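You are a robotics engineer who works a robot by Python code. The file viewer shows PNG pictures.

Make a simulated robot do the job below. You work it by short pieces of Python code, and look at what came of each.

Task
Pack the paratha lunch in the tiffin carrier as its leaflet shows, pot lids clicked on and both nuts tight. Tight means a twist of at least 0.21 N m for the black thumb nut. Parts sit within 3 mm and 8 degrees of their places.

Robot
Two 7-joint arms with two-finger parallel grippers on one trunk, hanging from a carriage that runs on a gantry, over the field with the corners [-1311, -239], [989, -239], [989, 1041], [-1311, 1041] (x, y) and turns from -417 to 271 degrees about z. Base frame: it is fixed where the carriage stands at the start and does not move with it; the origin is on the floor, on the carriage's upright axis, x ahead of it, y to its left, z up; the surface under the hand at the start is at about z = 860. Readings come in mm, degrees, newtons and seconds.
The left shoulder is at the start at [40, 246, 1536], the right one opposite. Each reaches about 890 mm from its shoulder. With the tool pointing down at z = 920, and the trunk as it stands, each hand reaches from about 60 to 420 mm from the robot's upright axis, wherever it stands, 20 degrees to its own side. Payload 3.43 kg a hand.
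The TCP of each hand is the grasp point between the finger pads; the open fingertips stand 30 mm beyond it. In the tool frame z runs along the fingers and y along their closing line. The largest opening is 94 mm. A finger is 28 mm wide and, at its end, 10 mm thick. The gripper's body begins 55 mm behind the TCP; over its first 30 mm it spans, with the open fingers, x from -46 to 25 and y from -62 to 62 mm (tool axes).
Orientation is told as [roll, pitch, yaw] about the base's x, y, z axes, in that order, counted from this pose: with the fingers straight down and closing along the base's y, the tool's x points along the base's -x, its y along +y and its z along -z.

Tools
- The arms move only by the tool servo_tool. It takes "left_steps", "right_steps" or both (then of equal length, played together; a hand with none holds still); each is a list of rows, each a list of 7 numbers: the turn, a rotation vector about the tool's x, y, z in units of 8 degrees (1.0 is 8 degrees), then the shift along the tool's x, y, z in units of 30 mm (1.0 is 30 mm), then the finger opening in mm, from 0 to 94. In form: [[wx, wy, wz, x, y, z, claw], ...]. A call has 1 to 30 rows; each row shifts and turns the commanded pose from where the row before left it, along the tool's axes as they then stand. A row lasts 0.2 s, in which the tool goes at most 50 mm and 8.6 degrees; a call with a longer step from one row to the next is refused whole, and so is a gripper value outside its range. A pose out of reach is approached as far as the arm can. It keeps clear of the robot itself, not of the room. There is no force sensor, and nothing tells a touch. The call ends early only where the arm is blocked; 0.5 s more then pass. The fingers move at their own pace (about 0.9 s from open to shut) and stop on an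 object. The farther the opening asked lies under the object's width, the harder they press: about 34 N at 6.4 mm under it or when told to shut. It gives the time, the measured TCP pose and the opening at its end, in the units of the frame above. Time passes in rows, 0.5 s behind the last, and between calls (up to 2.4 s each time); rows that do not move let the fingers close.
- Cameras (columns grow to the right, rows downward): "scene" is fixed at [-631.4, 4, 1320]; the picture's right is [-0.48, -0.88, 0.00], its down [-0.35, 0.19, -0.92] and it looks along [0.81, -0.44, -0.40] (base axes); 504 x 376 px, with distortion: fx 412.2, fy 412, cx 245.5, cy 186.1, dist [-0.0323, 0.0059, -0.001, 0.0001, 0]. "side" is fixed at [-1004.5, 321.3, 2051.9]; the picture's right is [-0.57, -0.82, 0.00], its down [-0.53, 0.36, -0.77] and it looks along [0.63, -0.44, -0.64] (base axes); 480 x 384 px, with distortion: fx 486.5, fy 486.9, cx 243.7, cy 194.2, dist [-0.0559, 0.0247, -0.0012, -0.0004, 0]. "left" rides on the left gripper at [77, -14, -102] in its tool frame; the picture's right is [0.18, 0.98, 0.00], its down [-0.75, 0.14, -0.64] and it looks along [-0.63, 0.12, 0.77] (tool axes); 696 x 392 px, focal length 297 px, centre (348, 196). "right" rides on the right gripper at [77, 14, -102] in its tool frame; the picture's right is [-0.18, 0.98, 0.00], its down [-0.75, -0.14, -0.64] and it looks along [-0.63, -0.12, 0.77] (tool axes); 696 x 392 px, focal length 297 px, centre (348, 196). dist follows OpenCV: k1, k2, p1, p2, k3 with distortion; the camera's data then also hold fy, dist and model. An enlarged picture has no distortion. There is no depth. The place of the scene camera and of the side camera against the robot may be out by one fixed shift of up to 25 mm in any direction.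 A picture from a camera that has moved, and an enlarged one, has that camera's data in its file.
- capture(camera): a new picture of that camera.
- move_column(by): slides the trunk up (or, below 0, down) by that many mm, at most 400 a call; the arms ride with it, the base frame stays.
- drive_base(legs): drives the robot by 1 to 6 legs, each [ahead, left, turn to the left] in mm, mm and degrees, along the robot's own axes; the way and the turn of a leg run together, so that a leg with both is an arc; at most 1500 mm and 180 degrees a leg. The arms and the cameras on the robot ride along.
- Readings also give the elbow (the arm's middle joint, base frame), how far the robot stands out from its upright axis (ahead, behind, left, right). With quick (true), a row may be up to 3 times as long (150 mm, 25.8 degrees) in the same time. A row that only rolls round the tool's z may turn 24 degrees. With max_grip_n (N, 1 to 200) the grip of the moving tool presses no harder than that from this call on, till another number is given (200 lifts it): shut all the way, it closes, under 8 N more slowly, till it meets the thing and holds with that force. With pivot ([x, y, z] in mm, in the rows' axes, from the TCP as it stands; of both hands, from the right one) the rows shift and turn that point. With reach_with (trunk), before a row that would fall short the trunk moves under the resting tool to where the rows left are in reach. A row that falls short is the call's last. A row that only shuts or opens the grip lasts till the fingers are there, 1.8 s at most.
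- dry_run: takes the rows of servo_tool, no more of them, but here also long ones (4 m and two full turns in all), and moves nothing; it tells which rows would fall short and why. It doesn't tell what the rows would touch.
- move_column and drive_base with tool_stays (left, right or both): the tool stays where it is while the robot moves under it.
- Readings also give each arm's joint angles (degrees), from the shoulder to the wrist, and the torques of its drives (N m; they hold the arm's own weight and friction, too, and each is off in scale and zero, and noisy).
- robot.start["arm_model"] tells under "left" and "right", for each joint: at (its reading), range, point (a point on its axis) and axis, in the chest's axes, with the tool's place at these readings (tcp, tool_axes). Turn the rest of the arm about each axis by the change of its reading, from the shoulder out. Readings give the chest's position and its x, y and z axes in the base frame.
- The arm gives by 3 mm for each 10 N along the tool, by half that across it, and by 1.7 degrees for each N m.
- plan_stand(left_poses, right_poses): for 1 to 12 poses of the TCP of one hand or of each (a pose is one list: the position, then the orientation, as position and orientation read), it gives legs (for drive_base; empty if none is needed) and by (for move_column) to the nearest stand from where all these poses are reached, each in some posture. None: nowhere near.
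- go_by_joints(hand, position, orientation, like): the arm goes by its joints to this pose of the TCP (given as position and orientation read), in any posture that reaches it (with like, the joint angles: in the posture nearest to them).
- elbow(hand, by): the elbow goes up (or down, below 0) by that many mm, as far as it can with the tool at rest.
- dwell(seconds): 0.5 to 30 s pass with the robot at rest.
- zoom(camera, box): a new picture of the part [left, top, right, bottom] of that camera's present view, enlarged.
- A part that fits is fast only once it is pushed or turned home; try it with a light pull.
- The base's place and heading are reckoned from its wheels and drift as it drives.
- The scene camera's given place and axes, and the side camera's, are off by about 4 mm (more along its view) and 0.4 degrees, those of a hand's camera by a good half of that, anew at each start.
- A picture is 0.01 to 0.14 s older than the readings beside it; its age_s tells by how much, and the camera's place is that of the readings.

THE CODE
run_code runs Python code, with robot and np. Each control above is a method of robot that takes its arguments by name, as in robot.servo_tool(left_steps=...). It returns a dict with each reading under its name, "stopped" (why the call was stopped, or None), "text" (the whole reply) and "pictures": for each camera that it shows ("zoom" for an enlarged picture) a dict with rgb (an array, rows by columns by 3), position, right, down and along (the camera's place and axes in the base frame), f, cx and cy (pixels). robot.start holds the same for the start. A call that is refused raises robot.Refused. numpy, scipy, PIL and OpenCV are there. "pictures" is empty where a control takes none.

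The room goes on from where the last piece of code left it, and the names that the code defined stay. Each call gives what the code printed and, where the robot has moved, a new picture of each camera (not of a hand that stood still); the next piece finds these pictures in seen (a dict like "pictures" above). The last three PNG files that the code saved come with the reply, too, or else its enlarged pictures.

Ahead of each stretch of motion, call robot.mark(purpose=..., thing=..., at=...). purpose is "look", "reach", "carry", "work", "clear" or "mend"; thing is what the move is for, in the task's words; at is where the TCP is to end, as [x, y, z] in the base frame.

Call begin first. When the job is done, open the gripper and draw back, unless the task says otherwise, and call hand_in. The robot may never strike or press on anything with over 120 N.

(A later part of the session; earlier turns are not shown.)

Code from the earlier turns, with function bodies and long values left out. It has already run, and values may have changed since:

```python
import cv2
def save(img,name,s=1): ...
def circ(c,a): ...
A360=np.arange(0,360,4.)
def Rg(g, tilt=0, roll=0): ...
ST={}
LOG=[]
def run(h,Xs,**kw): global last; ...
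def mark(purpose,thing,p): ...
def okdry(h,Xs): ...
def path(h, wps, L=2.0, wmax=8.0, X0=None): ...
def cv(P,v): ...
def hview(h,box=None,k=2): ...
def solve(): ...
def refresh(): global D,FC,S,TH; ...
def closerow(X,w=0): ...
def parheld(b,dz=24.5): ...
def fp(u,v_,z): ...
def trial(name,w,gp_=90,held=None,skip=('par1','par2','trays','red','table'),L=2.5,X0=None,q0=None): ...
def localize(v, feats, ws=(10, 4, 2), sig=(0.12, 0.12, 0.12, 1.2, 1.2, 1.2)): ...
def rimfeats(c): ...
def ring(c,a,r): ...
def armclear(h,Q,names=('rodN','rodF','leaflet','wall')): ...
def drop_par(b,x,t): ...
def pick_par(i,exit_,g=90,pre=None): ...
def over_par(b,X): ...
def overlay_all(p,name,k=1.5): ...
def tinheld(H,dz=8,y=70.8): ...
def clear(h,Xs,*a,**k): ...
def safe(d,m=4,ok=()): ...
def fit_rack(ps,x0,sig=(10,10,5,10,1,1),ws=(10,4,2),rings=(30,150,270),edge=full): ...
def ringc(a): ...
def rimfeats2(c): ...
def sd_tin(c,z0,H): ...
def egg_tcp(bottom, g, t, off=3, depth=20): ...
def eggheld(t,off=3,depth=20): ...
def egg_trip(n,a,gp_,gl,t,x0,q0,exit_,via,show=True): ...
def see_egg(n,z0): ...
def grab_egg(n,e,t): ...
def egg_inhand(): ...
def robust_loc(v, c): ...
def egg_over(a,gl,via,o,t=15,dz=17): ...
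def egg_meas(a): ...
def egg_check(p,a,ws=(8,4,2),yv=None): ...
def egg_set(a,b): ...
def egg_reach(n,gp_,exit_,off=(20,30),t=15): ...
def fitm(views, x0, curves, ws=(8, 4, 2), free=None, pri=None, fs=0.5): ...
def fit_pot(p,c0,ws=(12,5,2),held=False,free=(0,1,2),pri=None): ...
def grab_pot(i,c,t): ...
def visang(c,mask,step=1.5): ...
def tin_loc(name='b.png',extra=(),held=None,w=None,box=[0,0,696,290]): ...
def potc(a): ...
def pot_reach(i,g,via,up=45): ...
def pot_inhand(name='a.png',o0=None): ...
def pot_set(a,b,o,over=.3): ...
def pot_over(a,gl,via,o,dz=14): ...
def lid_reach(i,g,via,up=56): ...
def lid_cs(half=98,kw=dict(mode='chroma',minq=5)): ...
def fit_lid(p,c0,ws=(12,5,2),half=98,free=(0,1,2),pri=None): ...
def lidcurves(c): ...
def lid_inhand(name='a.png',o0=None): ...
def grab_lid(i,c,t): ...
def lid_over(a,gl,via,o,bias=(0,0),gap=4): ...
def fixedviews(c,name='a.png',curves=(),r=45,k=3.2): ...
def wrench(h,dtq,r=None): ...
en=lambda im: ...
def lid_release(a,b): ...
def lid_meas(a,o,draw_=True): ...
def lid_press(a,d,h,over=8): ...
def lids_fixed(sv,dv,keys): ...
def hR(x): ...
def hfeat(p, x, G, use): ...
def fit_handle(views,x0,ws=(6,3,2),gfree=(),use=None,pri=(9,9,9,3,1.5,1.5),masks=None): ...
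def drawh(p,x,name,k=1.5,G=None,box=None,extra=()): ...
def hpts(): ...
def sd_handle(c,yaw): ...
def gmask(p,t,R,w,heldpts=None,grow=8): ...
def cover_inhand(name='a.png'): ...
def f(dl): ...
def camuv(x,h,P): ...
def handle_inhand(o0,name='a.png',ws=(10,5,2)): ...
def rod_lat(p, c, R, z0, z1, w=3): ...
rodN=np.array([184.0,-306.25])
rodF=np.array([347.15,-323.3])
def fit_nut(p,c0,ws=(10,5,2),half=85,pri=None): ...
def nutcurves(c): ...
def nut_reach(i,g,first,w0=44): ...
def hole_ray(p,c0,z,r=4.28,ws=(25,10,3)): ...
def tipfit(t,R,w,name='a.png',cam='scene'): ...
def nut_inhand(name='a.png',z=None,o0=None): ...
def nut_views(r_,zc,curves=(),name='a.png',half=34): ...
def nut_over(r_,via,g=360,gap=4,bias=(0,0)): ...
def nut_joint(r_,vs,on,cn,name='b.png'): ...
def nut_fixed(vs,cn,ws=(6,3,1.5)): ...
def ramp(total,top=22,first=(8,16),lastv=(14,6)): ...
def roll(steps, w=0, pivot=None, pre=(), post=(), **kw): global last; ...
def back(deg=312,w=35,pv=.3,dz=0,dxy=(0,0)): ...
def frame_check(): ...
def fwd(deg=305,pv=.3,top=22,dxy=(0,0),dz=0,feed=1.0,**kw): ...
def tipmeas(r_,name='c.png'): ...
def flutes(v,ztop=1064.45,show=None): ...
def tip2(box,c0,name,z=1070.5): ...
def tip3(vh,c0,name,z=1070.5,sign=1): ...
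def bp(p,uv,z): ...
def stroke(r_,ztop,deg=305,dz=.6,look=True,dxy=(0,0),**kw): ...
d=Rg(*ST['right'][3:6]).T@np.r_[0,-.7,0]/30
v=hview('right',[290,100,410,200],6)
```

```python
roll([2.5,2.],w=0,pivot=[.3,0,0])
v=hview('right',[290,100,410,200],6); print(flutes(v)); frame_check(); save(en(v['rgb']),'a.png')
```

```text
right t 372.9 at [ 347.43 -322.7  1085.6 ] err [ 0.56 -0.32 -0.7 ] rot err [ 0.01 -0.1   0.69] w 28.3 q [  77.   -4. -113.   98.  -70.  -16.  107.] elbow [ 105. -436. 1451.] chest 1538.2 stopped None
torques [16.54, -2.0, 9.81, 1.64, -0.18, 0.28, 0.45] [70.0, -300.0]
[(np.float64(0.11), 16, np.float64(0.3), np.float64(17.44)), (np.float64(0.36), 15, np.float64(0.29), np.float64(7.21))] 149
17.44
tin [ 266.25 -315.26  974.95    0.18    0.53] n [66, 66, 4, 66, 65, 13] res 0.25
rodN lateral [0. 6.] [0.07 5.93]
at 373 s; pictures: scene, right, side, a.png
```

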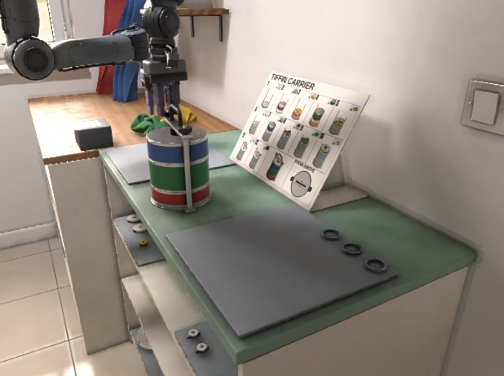

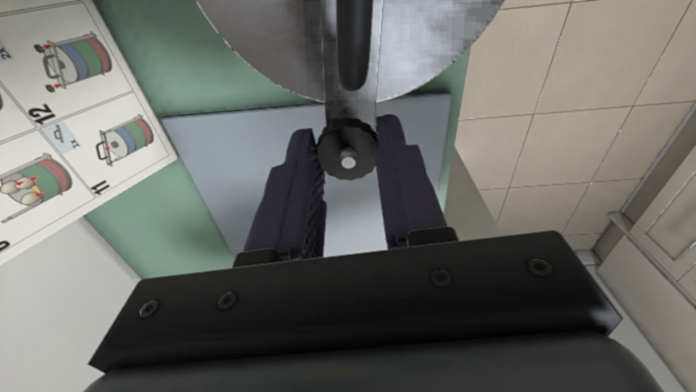

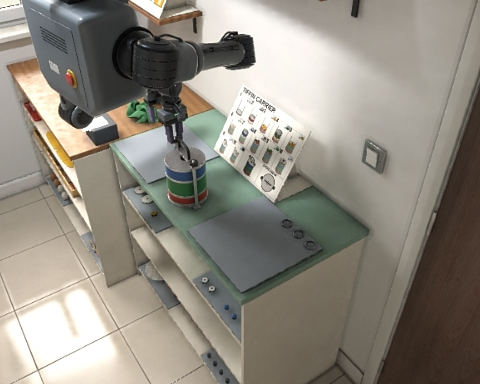

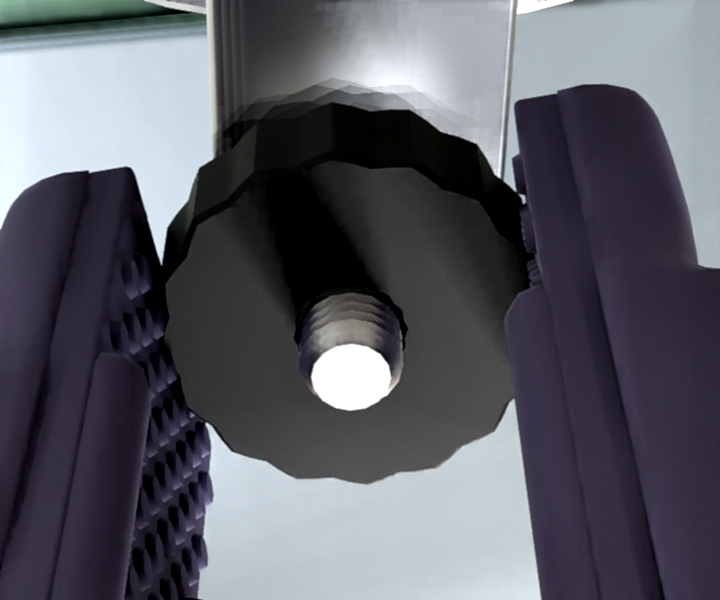

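```python
x=ST['right'].copy(); Tend=np.array([310.,-300.,1200.])
X0=np.r_[x[:6],44]
X=path('right',[dict(d=[0,0,55],v=22),dict(p=Tend,v=30)],X0=X0)
X=np.vstack([x,X]); print(np.round(X,0))
d=clear('right',X[1:],None,thr=25,sub=3,skip=('table','trays','rodF'))
if okdry('right',X):
    mark('clear','black thumb nut',Tend); run('right',X)
```

```text
[[ 347. -322. 1086.  185.    0.    0.    0.]
 [ 347. -322. 1086.  185.    0.    0.   44.]
 [ 347. -322. 1092.  185.    0.    0.   44.]
 [ 347. -322. 1108.  185.    0.    0.   44.]
 [ 346. -322. 1130.  185.    0.    0.   44.]
 [ 339. -317. 1153.  185.    0.    0.   44.]
 [ 325. -309. 1176.  185.    0.    0.   44.]
 [ 314. -302. 1194.  185.    0.    0.   44.]
 [ 310. -300. 1200.  185.    0.    0.   44.]]
rows 7 clear: tip-handle 10.4@1088
right t 375.4 at [ 310.33 -301.59 1199.8 ] err [ 0.33 -1.59 -0.2 ] rot err [-0.09 -0.11  0.19] w 44.1 q [  97.   -1. -109.  120.  -70.   -3.  125.] elbow [  94. -456. 1567.] chest 1534.0 stopped None
at 375 s; pictures: scene, right, side
```

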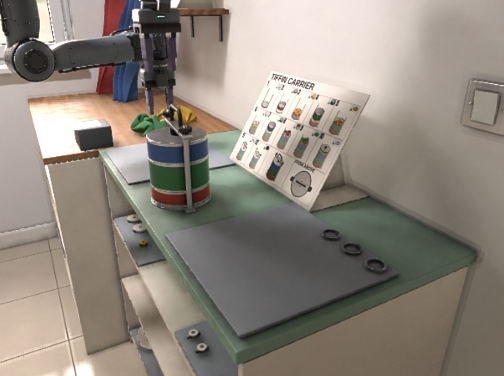

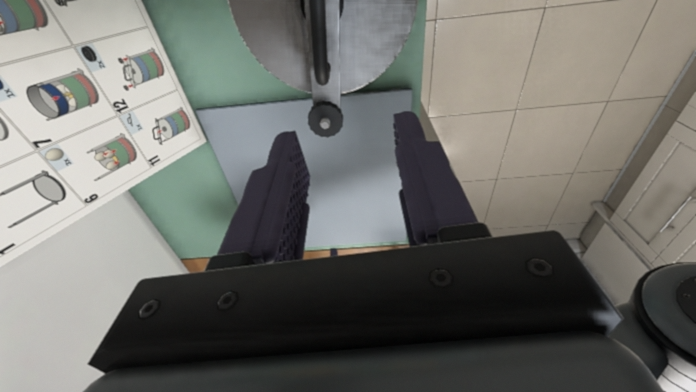

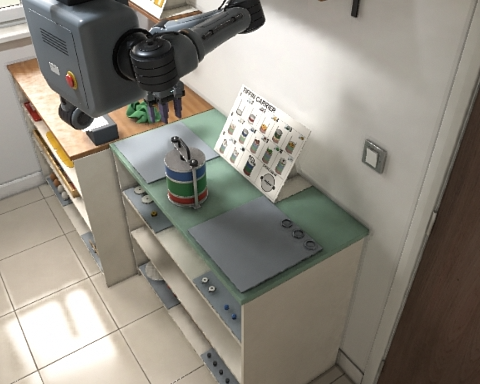

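```python
sv,dv=frame_check()
nut_views(rodF,1066.6,nutcurves(np.r_[rodF,1064.4])+[circ([*rodF,1050.5,8],A360[::2])],name='t1.png')
nut_views(rodN,1066.6,nutcurves(np.r_[rodN,1064.4])+[circ([*rodN,1050.5,8],A360[::2])],name='t2.png')
from PIL import Image
a=np.vstack([np.array(Image.open(f).convert('RGB')) for f in('t1.png','t2.png')]); save(cv2.resize(a,(1300,1300),interpolation=cv2.INTER_AREA),'a.png')
rows=[]
for cam in('scene','side'):
    n_=robot.capture(camera=cam)['pictures'][cam]['rgb']; s_=robot.start['pictures'][cam]['rgb']
    rows.append(np.hstack([cv2.resize(s_,(756,564)),cv2.resize(n_,(756,564))]))
save(np.vstack(rows),'b.png')
save(np.hstack([cv2.resize(sv['rgb'],(int(sv['rgb'].shape[1]*800/sv['rgb'].shape[0]),800)),cv2.resize(dv['rgb'],(int(dv['rgb'].shape[1]*800/dv['rgb'].shape[0]),800))]),'c.png')
```

```text
tin [ 266.26 -315.25  974.96    0.17    0.51] n [66, 66, 5, 66, 65, 13] res 0.24
rodN lateral [0. 6.] [0.07 5.93]
at 375 s; pictures: a.png, b.png, c.png
```

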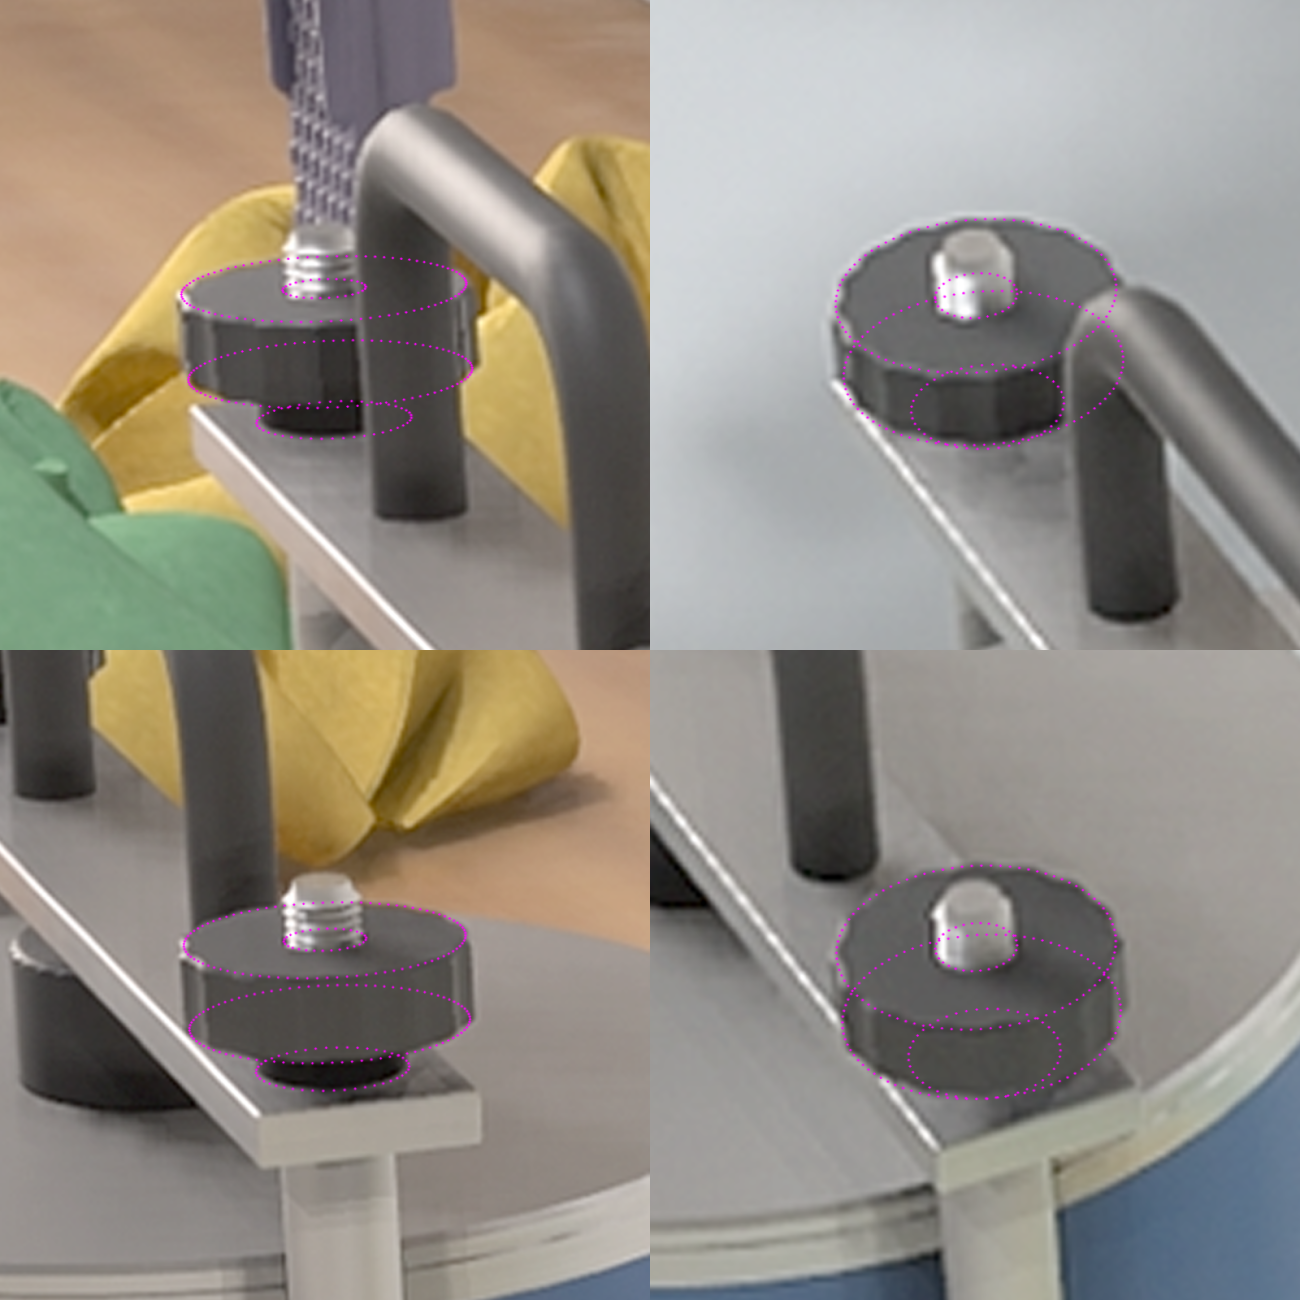

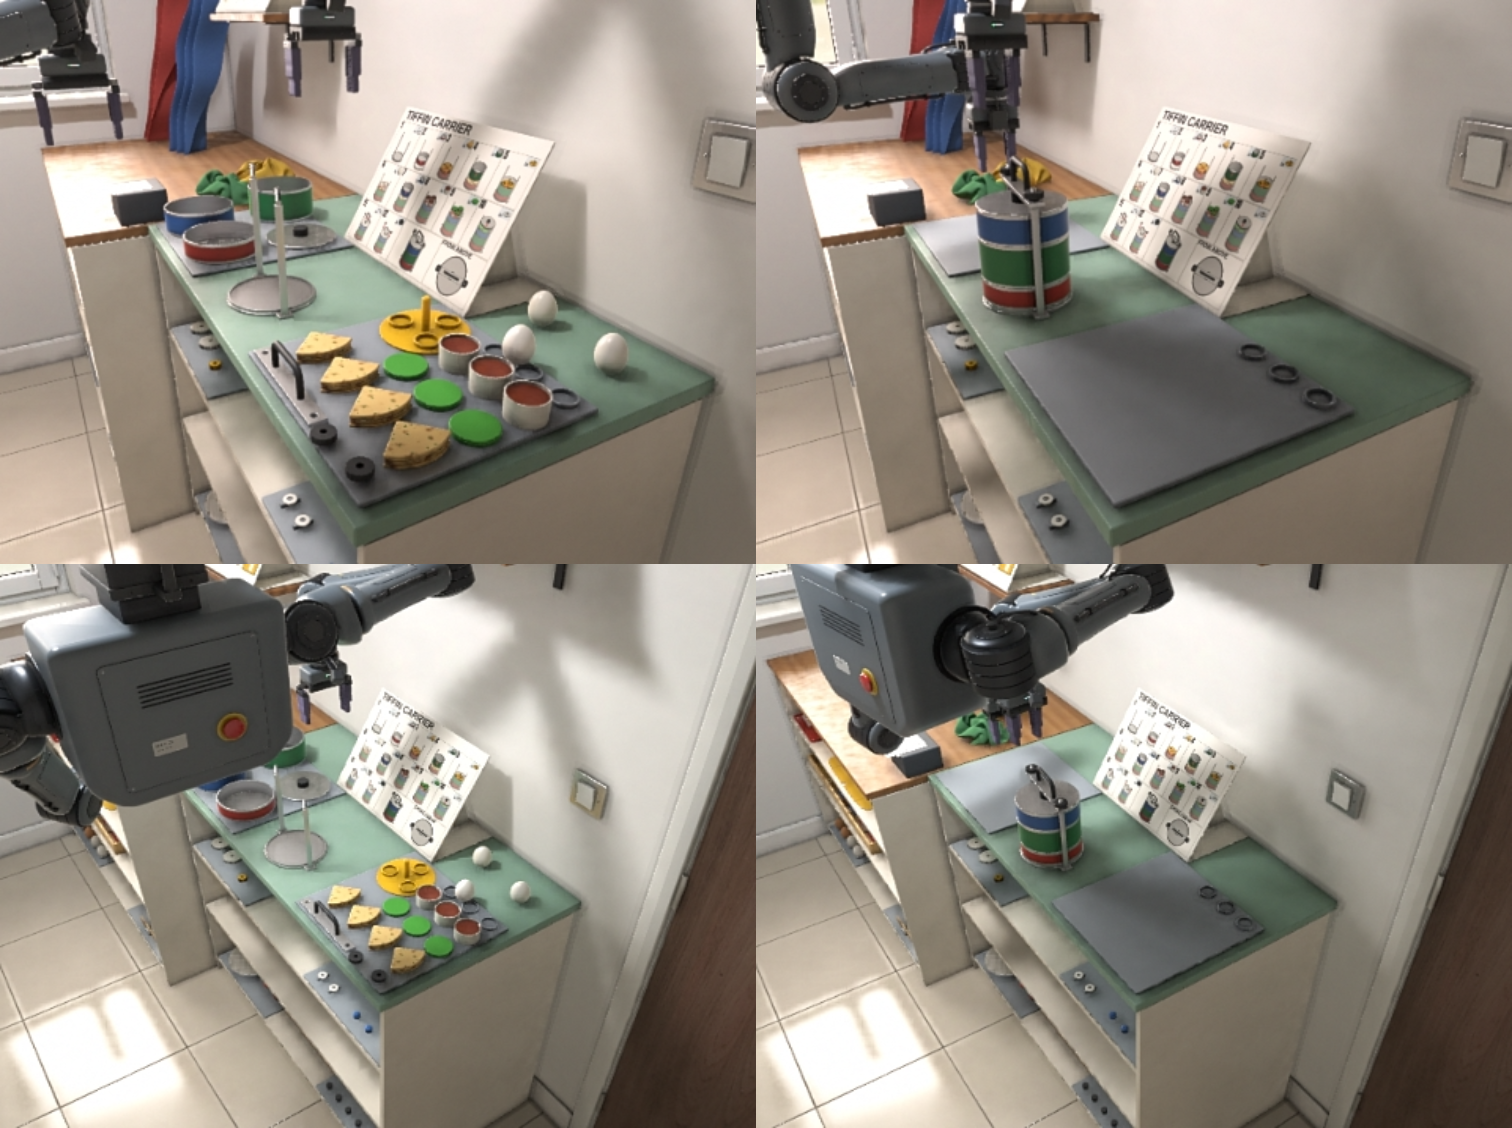

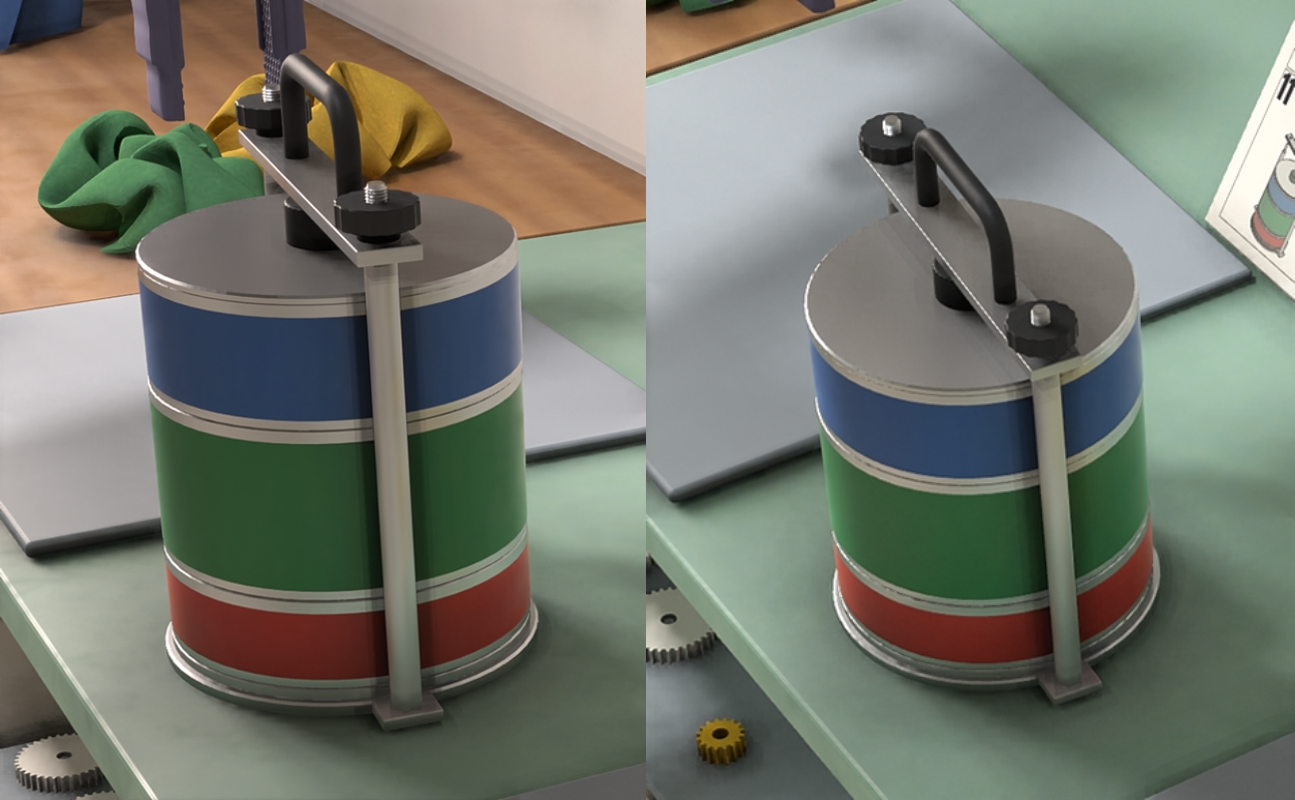

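Request:
hand_in()

```text
Handed in.
```

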